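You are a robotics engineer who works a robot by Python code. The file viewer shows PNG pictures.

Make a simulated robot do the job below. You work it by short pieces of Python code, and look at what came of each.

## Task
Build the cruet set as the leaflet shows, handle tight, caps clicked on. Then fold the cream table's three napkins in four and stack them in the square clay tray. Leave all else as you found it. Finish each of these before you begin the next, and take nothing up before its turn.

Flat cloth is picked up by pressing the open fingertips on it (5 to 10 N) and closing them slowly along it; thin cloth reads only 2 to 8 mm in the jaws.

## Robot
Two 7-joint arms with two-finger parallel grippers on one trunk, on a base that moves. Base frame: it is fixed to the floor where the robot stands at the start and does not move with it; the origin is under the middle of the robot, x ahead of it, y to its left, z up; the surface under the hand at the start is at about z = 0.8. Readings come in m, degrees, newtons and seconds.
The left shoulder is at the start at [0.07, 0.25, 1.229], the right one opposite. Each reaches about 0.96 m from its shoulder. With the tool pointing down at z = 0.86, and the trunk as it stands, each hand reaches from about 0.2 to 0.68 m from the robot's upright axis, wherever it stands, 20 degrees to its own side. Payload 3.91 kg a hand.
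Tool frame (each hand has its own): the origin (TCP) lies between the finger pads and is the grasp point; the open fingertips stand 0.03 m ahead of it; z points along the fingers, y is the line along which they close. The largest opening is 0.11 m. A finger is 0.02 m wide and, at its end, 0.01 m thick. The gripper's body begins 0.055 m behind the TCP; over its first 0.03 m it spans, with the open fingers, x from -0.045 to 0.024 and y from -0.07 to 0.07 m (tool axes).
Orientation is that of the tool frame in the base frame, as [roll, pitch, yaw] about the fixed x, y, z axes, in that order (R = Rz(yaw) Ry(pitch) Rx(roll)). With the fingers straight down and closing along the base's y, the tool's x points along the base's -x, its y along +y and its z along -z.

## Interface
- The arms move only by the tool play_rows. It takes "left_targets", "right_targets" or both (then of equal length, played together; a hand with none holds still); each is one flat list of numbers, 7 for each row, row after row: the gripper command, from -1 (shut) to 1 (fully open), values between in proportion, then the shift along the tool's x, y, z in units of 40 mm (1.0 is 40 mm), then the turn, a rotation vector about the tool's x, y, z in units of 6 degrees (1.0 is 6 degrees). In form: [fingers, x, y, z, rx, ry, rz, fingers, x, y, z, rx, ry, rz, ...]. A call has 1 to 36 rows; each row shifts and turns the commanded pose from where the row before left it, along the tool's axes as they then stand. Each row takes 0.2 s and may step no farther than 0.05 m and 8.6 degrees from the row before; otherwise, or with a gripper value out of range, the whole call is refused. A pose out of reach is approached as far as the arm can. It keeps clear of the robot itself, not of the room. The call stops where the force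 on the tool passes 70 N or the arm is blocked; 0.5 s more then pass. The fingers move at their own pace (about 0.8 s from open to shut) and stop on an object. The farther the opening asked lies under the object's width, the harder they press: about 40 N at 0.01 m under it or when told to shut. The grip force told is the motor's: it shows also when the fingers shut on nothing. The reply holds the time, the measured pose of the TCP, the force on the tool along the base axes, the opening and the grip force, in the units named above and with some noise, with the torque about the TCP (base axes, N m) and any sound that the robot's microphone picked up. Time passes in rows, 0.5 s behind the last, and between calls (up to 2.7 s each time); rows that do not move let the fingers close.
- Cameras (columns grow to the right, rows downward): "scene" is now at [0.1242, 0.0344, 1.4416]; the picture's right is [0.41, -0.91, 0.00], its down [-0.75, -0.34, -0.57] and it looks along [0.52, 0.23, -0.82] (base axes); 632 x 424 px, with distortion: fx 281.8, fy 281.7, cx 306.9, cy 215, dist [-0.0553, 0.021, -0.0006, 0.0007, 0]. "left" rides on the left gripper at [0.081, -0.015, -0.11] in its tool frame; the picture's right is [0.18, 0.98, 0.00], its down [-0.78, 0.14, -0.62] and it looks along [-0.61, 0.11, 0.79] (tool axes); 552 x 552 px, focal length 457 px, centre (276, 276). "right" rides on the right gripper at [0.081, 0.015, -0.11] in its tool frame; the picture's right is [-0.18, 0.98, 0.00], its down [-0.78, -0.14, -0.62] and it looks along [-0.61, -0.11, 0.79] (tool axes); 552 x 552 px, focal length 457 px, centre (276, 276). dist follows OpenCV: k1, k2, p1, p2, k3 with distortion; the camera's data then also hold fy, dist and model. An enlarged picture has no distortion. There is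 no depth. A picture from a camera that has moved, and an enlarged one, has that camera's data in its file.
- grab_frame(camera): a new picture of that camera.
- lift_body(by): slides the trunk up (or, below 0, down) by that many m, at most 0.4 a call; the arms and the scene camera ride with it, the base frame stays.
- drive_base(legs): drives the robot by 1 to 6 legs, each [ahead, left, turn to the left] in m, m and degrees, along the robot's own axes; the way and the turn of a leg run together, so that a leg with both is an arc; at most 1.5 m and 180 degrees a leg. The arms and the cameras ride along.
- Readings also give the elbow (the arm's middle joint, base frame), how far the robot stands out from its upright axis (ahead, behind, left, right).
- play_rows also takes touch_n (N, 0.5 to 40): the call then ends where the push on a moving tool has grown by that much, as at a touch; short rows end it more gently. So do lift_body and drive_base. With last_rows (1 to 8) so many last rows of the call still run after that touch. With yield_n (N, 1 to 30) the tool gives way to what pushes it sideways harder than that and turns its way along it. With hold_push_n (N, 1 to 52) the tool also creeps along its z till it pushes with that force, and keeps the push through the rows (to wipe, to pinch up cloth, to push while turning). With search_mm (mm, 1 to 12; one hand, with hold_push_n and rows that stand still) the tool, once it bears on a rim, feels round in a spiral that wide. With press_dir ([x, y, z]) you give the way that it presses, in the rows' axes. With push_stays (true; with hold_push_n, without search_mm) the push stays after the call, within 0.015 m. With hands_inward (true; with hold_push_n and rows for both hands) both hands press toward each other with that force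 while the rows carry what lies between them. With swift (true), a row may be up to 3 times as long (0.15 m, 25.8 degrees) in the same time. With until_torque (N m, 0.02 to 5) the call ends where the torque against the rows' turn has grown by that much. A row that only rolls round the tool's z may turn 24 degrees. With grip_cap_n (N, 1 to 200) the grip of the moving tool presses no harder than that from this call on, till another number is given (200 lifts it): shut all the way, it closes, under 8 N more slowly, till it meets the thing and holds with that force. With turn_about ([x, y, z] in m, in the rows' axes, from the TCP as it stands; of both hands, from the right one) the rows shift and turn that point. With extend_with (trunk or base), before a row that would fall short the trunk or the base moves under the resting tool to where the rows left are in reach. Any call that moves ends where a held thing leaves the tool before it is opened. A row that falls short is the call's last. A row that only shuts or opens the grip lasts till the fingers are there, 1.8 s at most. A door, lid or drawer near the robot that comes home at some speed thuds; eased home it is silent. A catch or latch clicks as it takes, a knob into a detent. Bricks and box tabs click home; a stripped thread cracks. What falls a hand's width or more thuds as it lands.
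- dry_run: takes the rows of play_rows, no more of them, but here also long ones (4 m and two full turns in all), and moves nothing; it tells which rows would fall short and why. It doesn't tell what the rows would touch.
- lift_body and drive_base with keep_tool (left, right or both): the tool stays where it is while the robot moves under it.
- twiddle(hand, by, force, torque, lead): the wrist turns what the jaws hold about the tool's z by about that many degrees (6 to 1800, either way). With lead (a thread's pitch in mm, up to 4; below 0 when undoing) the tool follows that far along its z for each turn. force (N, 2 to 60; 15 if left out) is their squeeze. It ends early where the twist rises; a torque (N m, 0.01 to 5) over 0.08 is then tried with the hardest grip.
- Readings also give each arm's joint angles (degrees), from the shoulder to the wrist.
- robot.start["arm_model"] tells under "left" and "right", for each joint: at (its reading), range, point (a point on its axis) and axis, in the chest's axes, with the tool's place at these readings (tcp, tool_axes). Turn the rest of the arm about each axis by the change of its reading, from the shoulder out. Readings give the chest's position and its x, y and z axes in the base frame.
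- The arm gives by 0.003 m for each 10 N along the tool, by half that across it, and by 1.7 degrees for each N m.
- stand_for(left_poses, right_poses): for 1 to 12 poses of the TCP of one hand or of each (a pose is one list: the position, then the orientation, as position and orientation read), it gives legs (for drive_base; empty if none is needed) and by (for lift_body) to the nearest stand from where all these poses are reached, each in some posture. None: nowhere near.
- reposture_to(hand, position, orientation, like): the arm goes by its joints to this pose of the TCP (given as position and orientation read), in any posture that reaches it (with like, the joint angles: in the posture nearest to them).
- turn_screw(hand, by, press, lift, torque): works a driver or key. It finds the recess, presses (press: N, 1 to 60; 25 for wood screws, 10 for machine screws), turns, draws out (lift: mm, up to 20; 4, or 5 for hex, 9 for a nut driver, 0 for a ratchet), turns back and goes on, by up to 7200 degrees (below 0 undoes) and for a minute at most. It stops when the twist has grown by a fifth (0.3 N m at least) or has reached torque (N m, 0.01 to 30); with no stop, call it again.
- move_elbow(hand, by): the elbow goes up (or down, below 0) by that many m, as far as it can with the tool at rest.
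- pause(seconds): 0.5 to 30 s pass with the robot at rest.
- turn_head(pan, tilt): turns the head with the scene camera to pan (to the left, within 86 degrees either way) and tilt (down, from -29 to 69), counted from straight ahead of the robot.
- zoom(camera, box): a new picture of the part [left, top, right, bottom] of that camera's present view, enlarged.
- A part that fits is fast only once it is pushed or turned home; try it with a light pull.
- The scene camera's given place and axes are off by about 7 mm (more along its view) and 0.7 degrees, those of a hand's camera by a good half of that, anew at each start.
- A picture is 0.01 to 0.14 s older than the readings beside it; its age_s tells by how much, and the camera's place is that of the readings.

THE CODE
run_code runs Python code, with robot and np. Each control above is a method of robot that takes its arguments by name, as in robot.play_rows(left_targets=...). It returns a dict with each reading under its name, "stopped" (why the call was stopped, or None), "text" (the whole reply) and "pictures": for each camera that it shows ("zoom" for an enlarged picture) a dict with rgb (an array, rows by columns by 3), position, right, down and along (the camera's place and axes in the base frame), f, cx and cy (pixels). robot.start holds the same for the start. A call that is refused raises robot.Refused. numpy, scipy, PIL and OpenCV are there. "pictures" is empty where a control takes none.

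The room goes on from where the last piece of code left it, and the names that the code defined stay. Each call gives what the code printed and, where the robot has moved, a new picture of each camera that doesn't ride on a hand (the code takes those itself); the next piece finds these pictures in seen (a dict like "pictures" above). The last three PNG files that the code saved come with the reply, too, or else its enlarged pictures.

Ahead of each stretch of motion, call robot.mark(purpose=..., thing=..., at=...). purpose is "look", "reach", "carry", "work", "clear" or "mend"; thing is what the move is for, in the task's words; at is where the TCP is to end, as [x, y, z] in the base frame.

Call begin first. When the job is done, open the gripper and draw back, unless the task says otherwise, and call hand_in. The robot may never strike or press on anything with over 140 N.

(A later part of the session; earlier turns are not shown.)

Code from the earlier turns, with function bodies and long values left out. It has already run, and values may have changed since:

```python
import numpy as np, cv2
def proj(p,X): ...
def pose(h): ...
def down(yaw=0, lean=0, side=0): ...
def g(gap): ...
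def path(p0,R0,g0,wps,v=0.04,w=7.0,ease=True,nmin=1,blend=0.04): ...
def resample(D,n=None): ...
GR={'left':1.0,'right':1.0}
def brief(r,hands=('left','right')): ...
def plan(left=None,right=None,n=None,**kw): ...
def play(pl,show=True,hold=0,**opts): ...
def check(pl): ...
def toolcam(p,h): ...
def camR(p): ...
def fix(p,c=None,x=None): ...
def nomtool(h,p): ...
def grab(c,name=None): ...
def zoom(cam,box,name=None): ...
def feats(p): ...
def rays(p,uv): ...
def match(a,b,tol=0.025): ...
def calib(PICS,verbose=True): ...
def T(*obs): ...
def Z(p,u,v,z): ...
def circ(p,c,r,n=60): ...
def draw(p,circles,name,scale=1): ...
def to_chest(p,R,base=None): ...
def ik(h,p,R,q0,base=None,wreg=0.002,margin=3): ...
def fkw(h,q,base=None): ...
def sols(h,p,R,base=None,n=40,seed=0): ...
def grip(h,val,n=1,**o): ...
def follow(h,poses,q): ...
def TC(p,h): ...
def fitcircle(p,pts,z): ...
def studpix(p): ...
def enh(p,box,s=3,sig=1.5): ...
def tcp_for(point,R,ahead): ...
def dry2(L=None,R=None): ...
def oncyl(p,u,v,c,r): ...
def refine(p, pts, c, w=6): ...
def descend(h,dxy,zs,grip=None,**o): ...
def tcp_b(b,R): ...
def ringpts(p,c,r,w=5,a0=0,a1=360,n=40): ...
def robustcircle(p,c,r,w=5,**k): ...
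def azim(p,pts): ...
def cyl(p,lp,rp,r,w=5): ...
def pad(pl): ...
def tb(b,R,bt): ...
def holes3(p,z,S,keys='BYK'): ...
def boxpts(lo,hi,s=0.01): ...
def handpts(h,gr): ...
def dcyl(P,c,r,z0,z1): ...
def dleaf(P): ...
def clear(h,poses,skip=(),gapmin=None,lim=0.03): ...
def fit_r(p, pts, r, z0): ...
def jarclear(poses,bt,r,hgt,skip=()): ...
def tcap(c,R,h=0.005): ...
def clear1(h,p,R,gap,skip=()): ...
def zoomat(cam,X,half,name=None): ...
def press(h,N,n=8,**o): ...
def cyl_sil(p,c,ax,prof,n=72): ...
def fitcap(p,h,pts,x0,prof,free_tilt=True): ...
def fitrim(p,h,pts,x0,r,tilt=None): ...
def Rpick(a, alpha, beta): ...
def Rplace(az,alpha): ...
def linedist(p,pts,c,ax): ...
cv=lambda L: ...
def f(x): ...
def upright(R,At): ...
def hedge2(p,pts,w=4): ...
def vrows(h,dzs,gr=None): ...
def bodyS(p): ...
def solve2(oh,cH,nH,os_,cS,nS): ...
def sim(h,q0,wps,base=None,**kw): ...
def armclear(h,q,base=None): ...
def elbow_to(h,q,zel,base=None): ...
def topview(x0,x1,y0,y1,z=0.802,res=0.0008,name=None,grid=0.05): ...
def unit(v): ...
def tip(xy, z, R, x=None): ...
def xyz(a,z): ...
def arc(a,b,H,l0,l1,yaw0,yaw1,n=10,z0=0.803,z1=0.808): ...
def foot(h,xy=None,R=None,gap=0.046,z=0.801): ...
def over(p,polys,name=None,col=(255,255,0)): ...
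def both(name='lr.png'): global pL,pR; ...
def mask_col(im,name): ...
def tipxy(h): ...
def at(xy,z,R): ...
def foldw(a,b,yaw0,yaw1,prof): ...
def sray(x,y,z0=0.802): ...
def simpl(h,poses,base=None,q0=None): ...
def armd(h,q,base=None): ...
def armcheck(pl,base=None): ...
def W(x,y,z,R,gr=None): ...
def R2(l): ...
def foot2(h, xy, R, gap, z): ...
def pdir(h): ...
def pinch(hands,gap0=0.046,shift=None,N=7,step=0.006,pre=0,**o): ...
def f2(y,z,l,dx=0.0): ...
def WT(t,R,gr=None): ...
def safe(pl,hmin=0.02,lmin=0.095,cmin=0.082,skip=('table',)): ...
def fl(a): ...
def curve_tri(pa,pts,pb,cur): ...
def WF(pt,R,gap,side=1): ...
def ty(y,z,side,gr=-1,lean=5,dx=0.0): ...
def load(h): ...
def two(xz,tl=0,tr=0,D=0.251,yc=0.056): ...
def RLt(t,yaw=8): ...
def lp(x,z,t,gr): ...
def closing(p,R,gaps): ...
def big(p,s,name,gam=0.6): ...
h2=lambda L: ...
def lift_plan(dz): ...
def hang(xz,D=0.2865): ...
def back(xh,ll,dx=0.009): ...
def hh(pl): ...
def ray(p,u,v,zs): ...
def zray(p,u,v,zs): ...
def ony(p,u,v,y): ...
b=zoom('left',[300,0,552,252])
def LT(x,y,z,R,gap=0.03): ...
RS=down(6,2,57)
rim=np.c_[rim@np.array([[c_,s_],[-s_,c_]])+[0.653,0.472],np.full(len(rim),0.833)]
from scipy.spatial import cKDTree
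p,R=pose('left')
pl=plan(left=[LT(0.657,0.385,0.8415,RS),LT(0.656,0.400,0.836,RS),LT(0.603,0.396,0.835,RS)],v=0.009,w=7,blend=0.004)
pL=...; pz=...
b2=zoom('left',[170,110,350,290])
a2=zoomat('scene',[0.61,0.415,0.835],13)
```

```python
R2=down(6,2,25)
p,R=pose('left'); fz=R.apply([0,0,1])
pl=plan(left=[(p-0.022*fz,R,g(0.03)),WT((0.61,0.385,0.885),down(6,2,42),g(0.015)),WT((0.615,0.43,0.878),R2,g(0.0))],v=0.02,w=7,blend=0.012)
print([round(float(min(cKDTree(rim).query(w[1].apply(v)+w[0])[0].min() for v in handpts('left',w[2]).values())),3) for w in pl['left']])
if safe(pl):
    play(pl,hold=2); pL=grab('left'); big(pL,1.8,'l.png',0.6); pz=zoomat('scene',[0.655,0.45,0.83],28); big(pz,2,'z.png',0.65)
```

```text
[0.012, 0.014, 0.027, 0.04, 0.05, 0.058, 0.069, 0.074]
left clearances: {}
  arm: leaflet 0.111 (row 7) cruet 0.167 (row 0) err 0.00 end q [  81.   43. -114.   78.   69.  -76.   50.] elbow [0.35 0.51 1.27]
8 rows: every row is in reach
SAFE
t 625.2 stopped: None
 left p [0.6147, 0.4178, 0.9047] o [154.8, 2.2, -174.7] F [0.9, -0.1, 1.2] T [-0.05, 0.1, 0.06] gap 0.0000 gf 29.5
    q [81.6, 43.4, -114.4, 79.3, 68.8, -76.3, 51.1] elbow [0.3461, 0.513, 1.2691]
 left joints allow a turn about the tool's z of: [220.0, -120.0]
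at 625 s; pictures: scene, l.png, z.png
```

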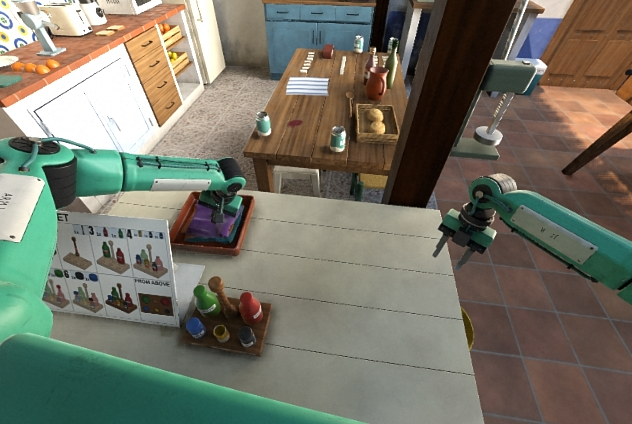

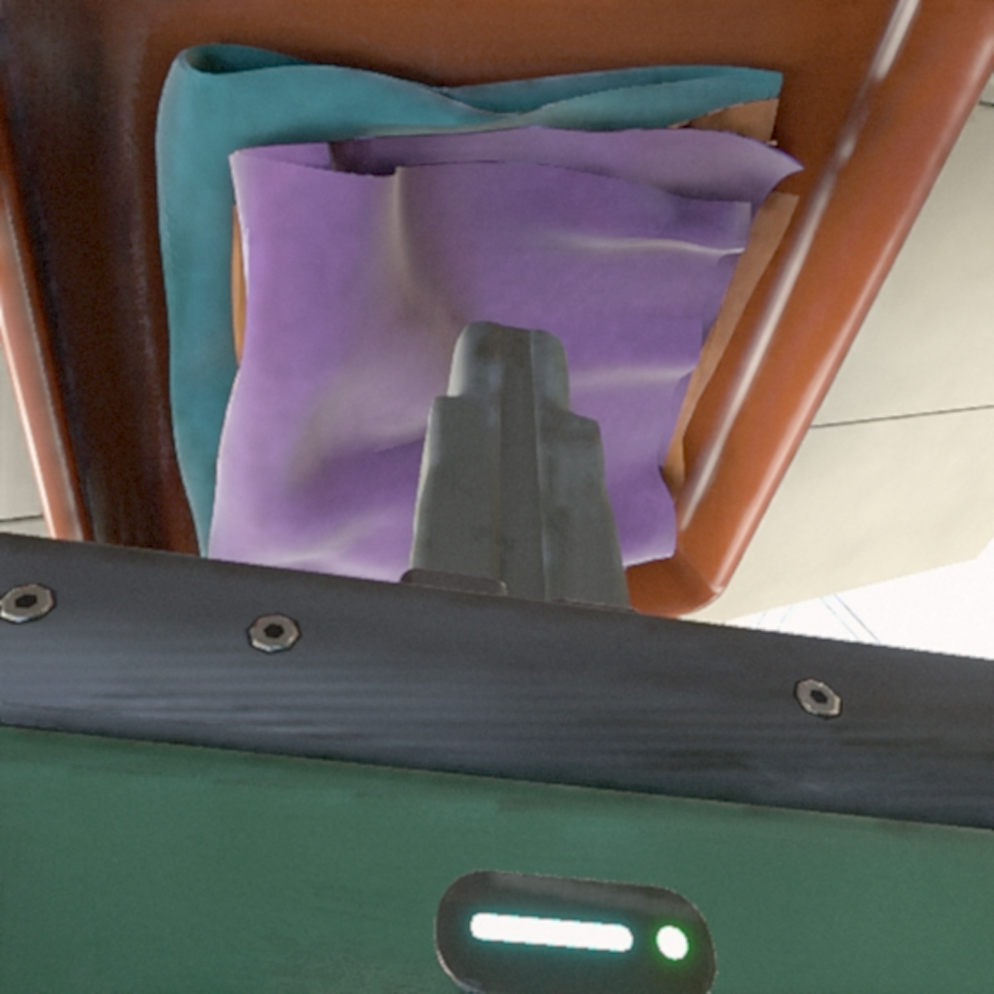

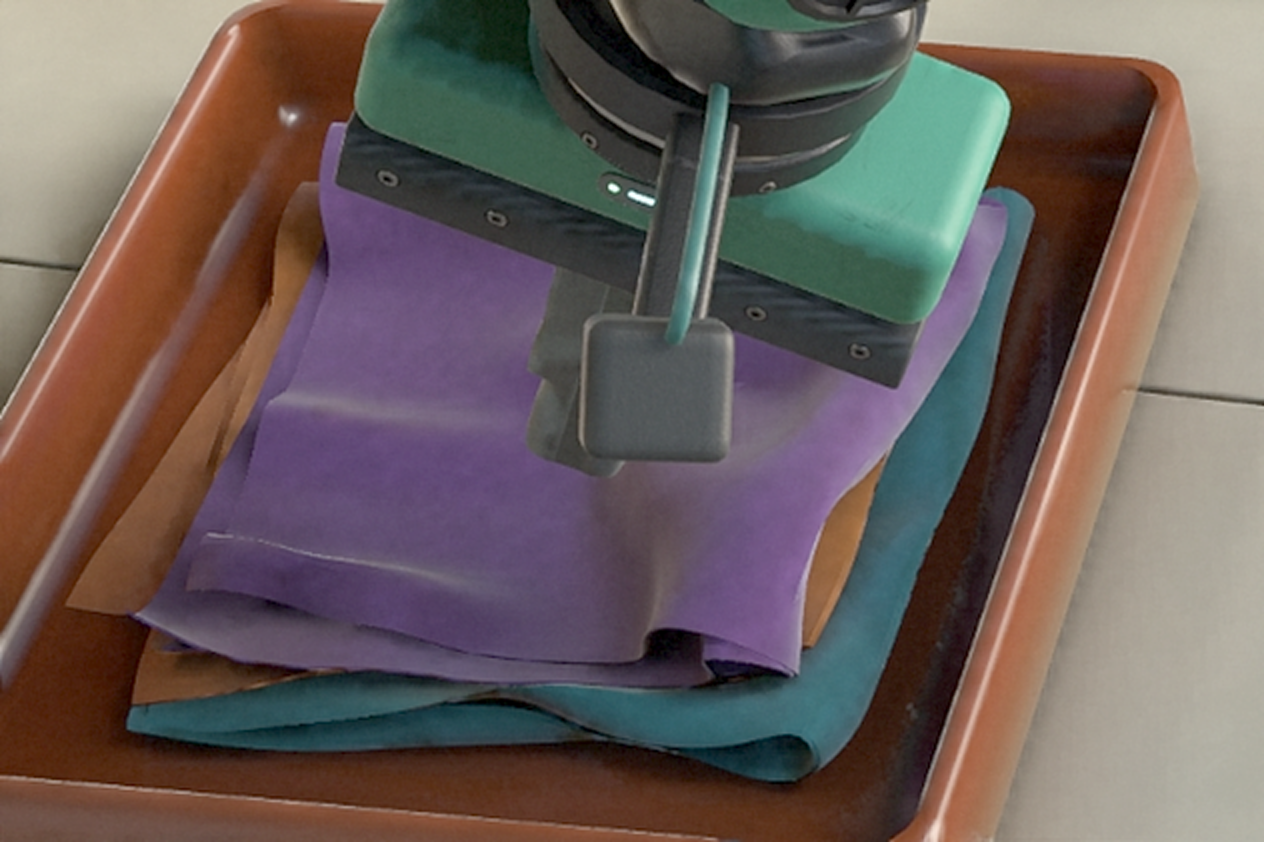

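```python
print('corner',T((pz,798/2,672/2),(pL,231/1.8,154/1.8)))
curve_tri(pL,np.array([(260,162),(300,168),(340,173),(385,176),(420,165),(500,163),(600,177)])/1.8,pz,np.array([(798,672),(770,655),(735,641),(700,632),(665,628),(648,636),(645,655),(620,661),(560,661),(480,650),(400,625),(330,605)])/2)
curve_tri(pL,np.array([(240,200),(246,250),(246,300),(241,360),(226,420),(218,480)])/1.8,pz,np.array([(798,672),(801,620),(808,570),(828,515),(862,478),(890,445),(920,400),(960,320)])/2)
zz=np.linspace(0.81,0.86,6)
for u,v in[(246,300),(241,360),(226,420)]: print(np.round([Z(pL,u/1.8,v/1.8,z) for z in(0.82,0.835,0.85)],3).tolist())
```

```text
corner (array([0.5955, 0.3852, 0.8308]), [0.0005, 0.0005])
[144.4444  90.    ] [0.5958 0.3898 0.833 ] 0.1
[166.6667  93.3333] [0.5936 0.3955 0.84  ] 0.3
[188.8889  96.1111] [0.5925 0.4022 0.843 ] 0.2
[213.8889  97.7778] [0.5918 0.411  0.8435] 0.3
[233.3333  91.6667] [0.5952 0.4267 0.824 ] 0.2
[277.7778  90.5556] [0.5929 0.4472 0.822 ] 0.1
[333.3333  98.3333] [0.5911 0.4722 0.827 ] 0.8
[133.3333 111.1111] [0.6007 0.3849 0.8405] 0.1
[136.6667 138.8889] [0.6079 0.3855 0.846 ] 0.1
[136.6667 166.6667] [0.6165 0.3855 0.8495] 0.2
[133.8889 200.    ] [0.632  0.3866 0.846 ] 0.2
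[125.5556 233.3333] [0.6518 0.3863 0.8395] 0.3
[121.1111 266.6667] [0.6725 0.3867 0.8355] 0.1
[[0.632, 0.393, 0.82], [0.624, 0.389, 0.835], [0.616, 0.385, 0.85]]
[[0.648, 0.393, 0.82], [0.639, 0.389, 0.835], [0.63, 0.386, 0.85]]
[[0.666, 0.391, 0.82], [0.655, 0.387, 0.835], [0.644, 0.384, 0.85]]
at 625 s; pictures: none, as the robot has not moved
```

```python
pl=plan(left=[WT((0.618,0.444,0.846),R2,-1),WT((0.618,0.438,0.8335),R2,-1),WT((0.620,0.404,0.8325),R2,-1),WT((0.621,0.405,0.865),R2,-1)],v=0.011,w=7,blend=0.004)
k=len(pl['left']); p,R,gr=pl['left'][-1]
pl['left']+=resample(path(p,R,gr,[WT((0.625,0.38,0.90),R2,g(0.02)),WT((0.64,0.26,0.96),down(6,5,12),1.0)],v=0.035,w=7,blend=0.015))
print([round(float(min(cKDTree(rim).query(w[1].apply(v)+w[0])[0].min() for v in handpts('left',w[2]).values())),3) for w in pl['left']])
if safe(pl):
    robot.mark(purpose='work',thing='purple napkin, smooth the fold',at=fl(WT((0.620,0.404,0.8325),R2)[0]))
    r=play({'left':pl['left'][:k]},show=False)
    robot.mark(purpose='clear',thing='purple napkin',at=fl(pl['left'][-1][0]))
    r=play({'left':pl['left'][k:]},hold=2)
    a=zoomat('scene',[0.655,0.47,0.83],32); big(a,2,'a.png',0.65)
    b=zoom('left',[300,0,552,252]); big(b,1.8,'b.png',0.6)
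```

```text
[0.072, 0.069, 0.067, 0.057, 0.049, 0.049, 0.039, 0.03, 0.028, 0.034, 0.042, 0.047, 0.048, 0.061, 0.082, 0.113, 0.131, 0.141]
left clearances: {}
  arm: leaflet 0.084 (row 4) cruet 0.206 (row 7) err 0.00 end q [  86.   36. -106.   85.   77.  -79.   58.] elbow [0.38 0.47 1.29]
18 rows: every row is in reach
NOT SAFE
at 625 s; pictures: scene
```

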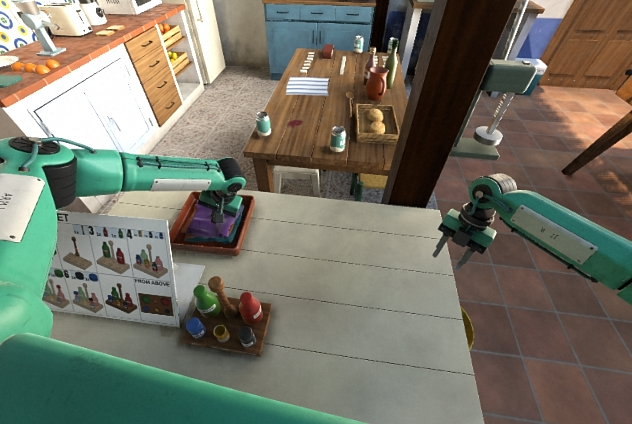

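```python
R2=down(6,-7,25)
pl=plan(left=[WT((0.620,0.444,0.848),R2,-1),WT((0.620,0.438,0.8345),R2,-1),WT((0.622,0.404,0.8335),R2,-1),WT((0.623,0.405,0.865),R2,-1)],v=0.011,w=7,blend=0.004)
k=len(pl['left']); p,R,gr=pl['left'][-1]
pl['left']+=resample(path(p,R,gr,[WT((0.625,0.38,0.90),down(6,-4,23),g(0.02)),WT((0.64,0.26,0.96),down(6,5,12),1.0)],v=0.035,w=7,blend=0.015))
if safe(pl):
    robot.mark(purpose='work',thing='purple napkin, smooth the fold',at=fl(WT((0.622,0.404,0.8335),R2)[0]))
    r=play({'left':pl['left'][:k]},show=False)
    robot.mark(purpose='clear',thing='purple napkin',at=fl(pl['left'][-1][0]))
    r=play({'left':pl['left'][k:]},hold=2)
    a=zoomat('scene',[0.655,0.47,0.83],32); big(a,2,'a.png',0.65)
    b=zoom('left',[300,0,552,252]); big(b,1.8,'b.png',0.6)
```

```text
left clearances: {}
  arm: leaflet 0.096 (row 4) cruet 0.218 (row 7) err 0.00 end q [  86.   36. -106.   85.   77.  -79.   58.] elbow [0.38 0.47 1.29]
18 rows: every row is in reach
SAFE
t 629.7 stopped: None
 left p [0.639, 0.2537, 0.9897] o [168.0, 4.9, -175.0] F [0.7, 0.5, 0.7] T [-0.08, 0.1, 0.02] gap 0.1099 gf 0.2
    q [86.5, 35.8, -106.2, 85.6, 77.3, -78.9, 58.8] elbow [0.382, 0.4709, 1.2949]
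 left joints allow a turn about the tool's z of: [230.0, -110.0]
at 630 s; pictures: scene, a.png, b.png
```

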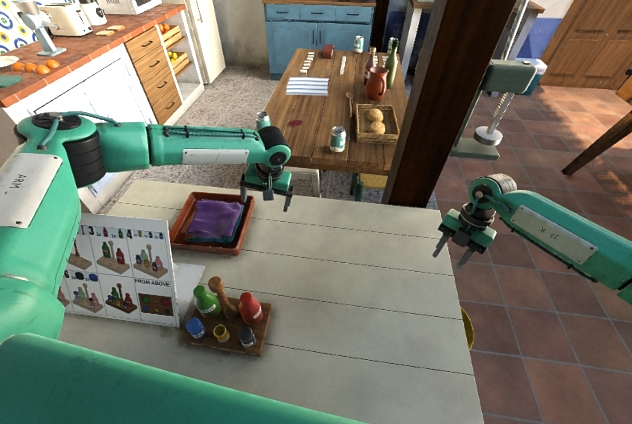

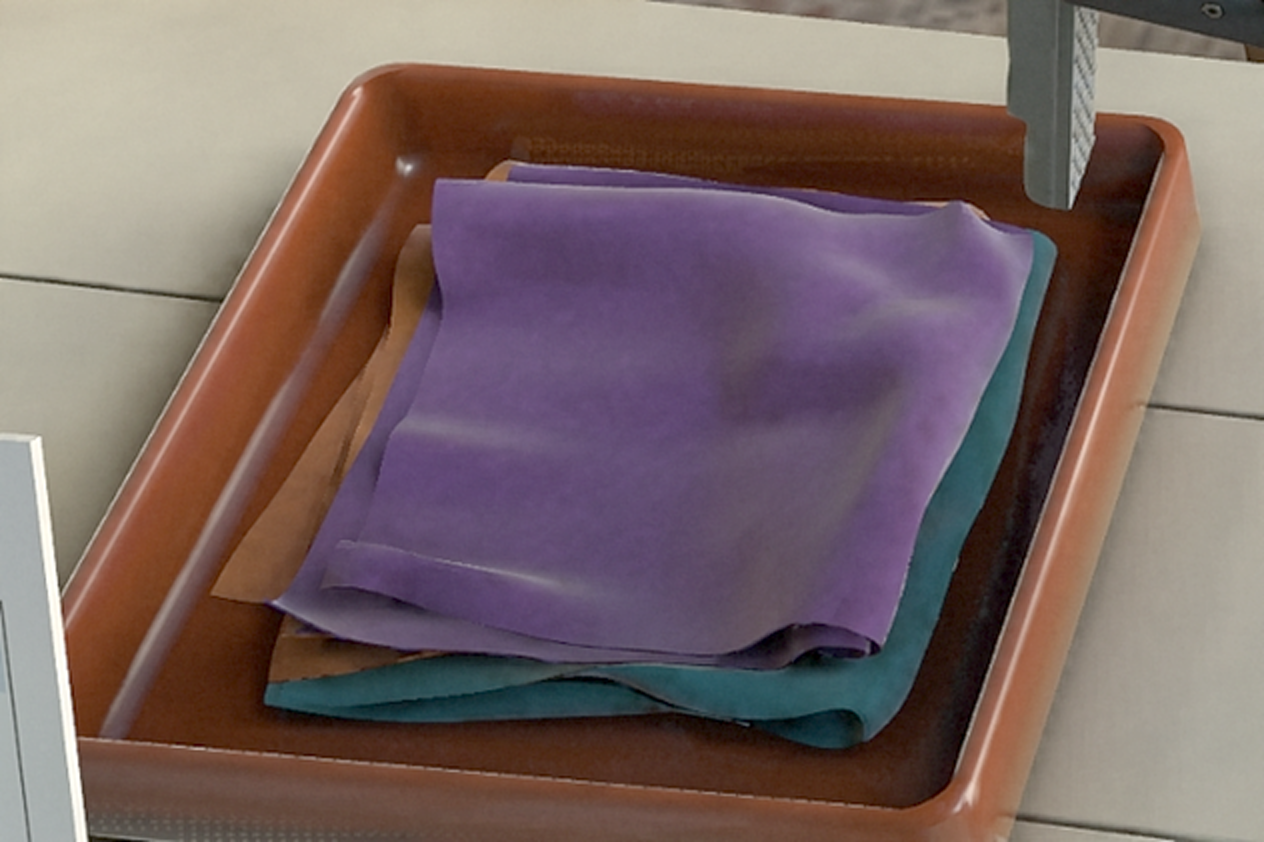

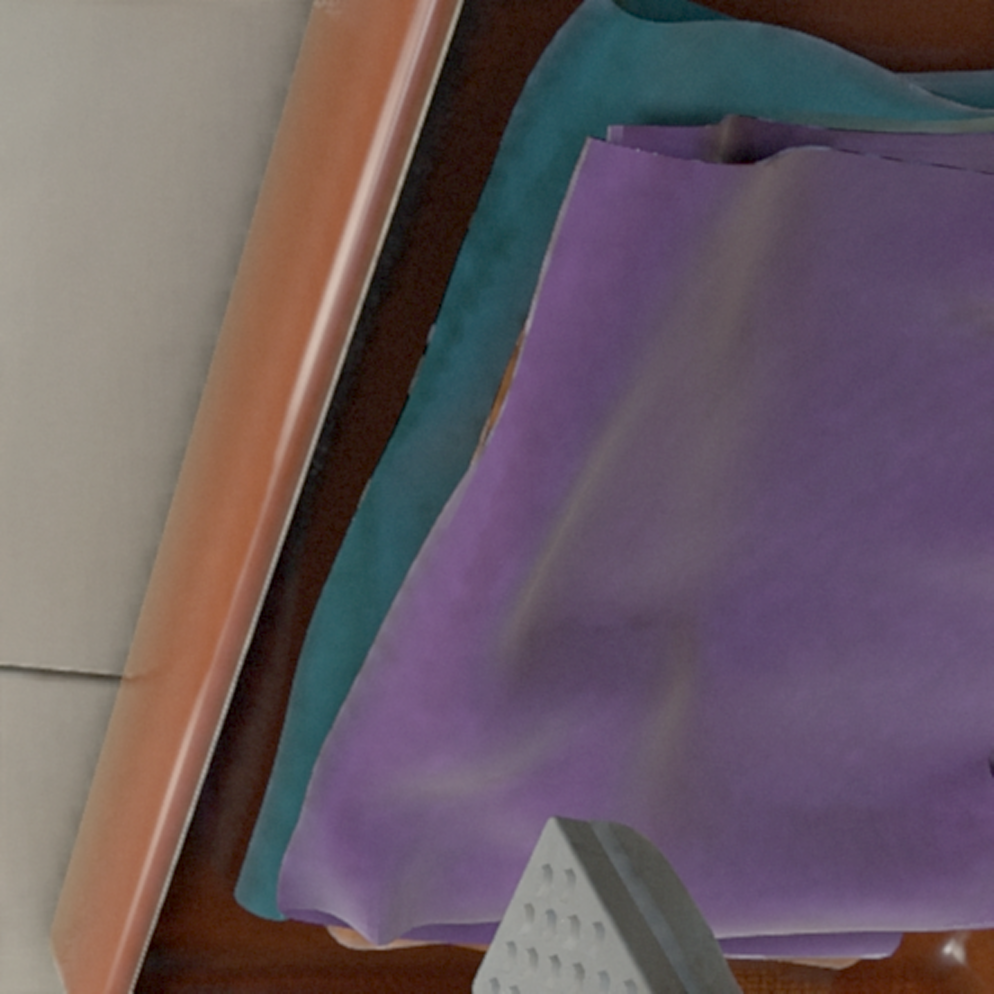

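```python
c=zoom('scene',[10,170,330,385]); big(c,2,'c.png',0.85)
print('leaflet corner expected at',proj(fix(c),np.array([0.461,0.429,1.056]))*2)
print({h:(np.round(pose(h)[0],3).tolist()) for h in('left','right')},GR)
```

```text
leaflet corner expected at [637.5508 192.3362]
{'left': [0.639, 0.254, 0.99], 'right': [0.58, -0.25, 0.95]} {'left': 0.9999999999999998, 'right': -0.09090909090909079}
at 630 s; pictures: c.png
```

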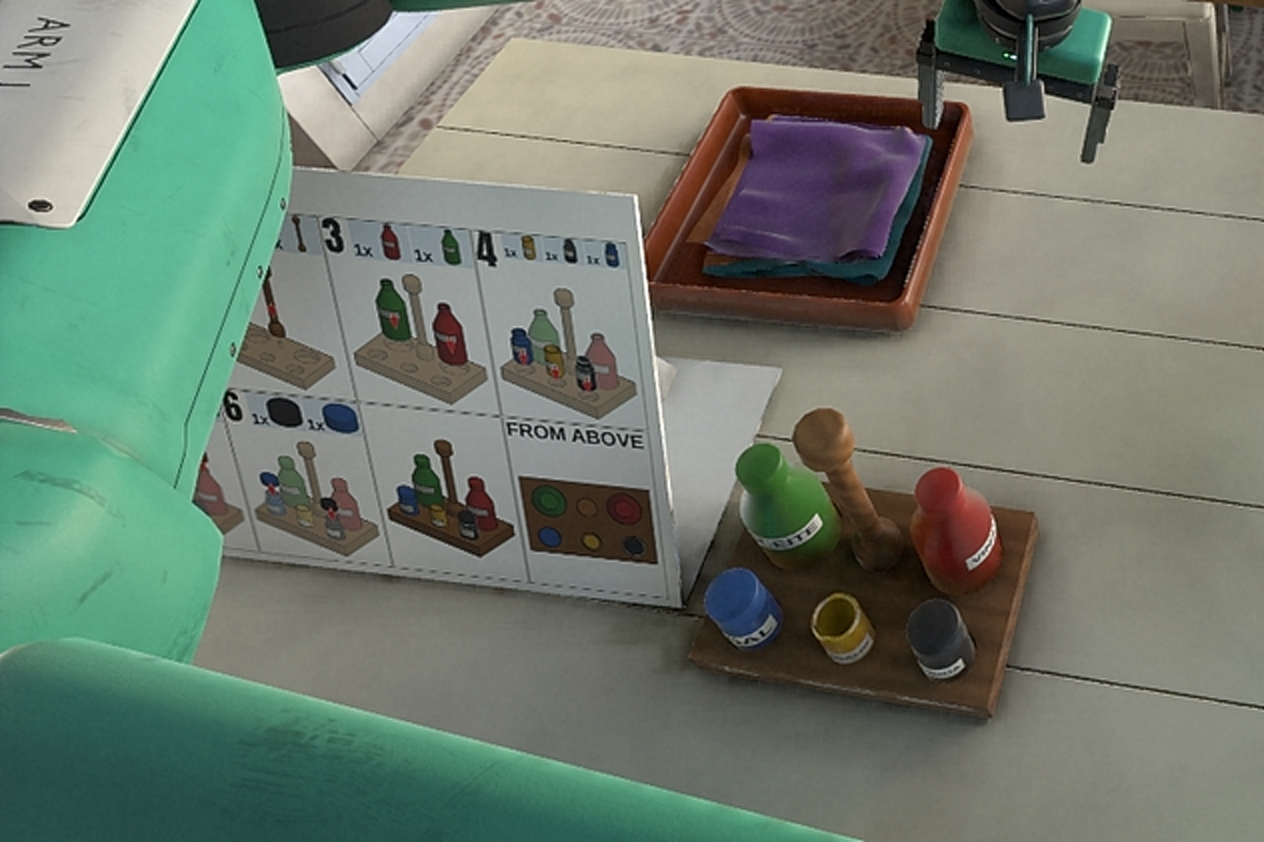

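Request:
hand_in()

```text
Handed in.
```

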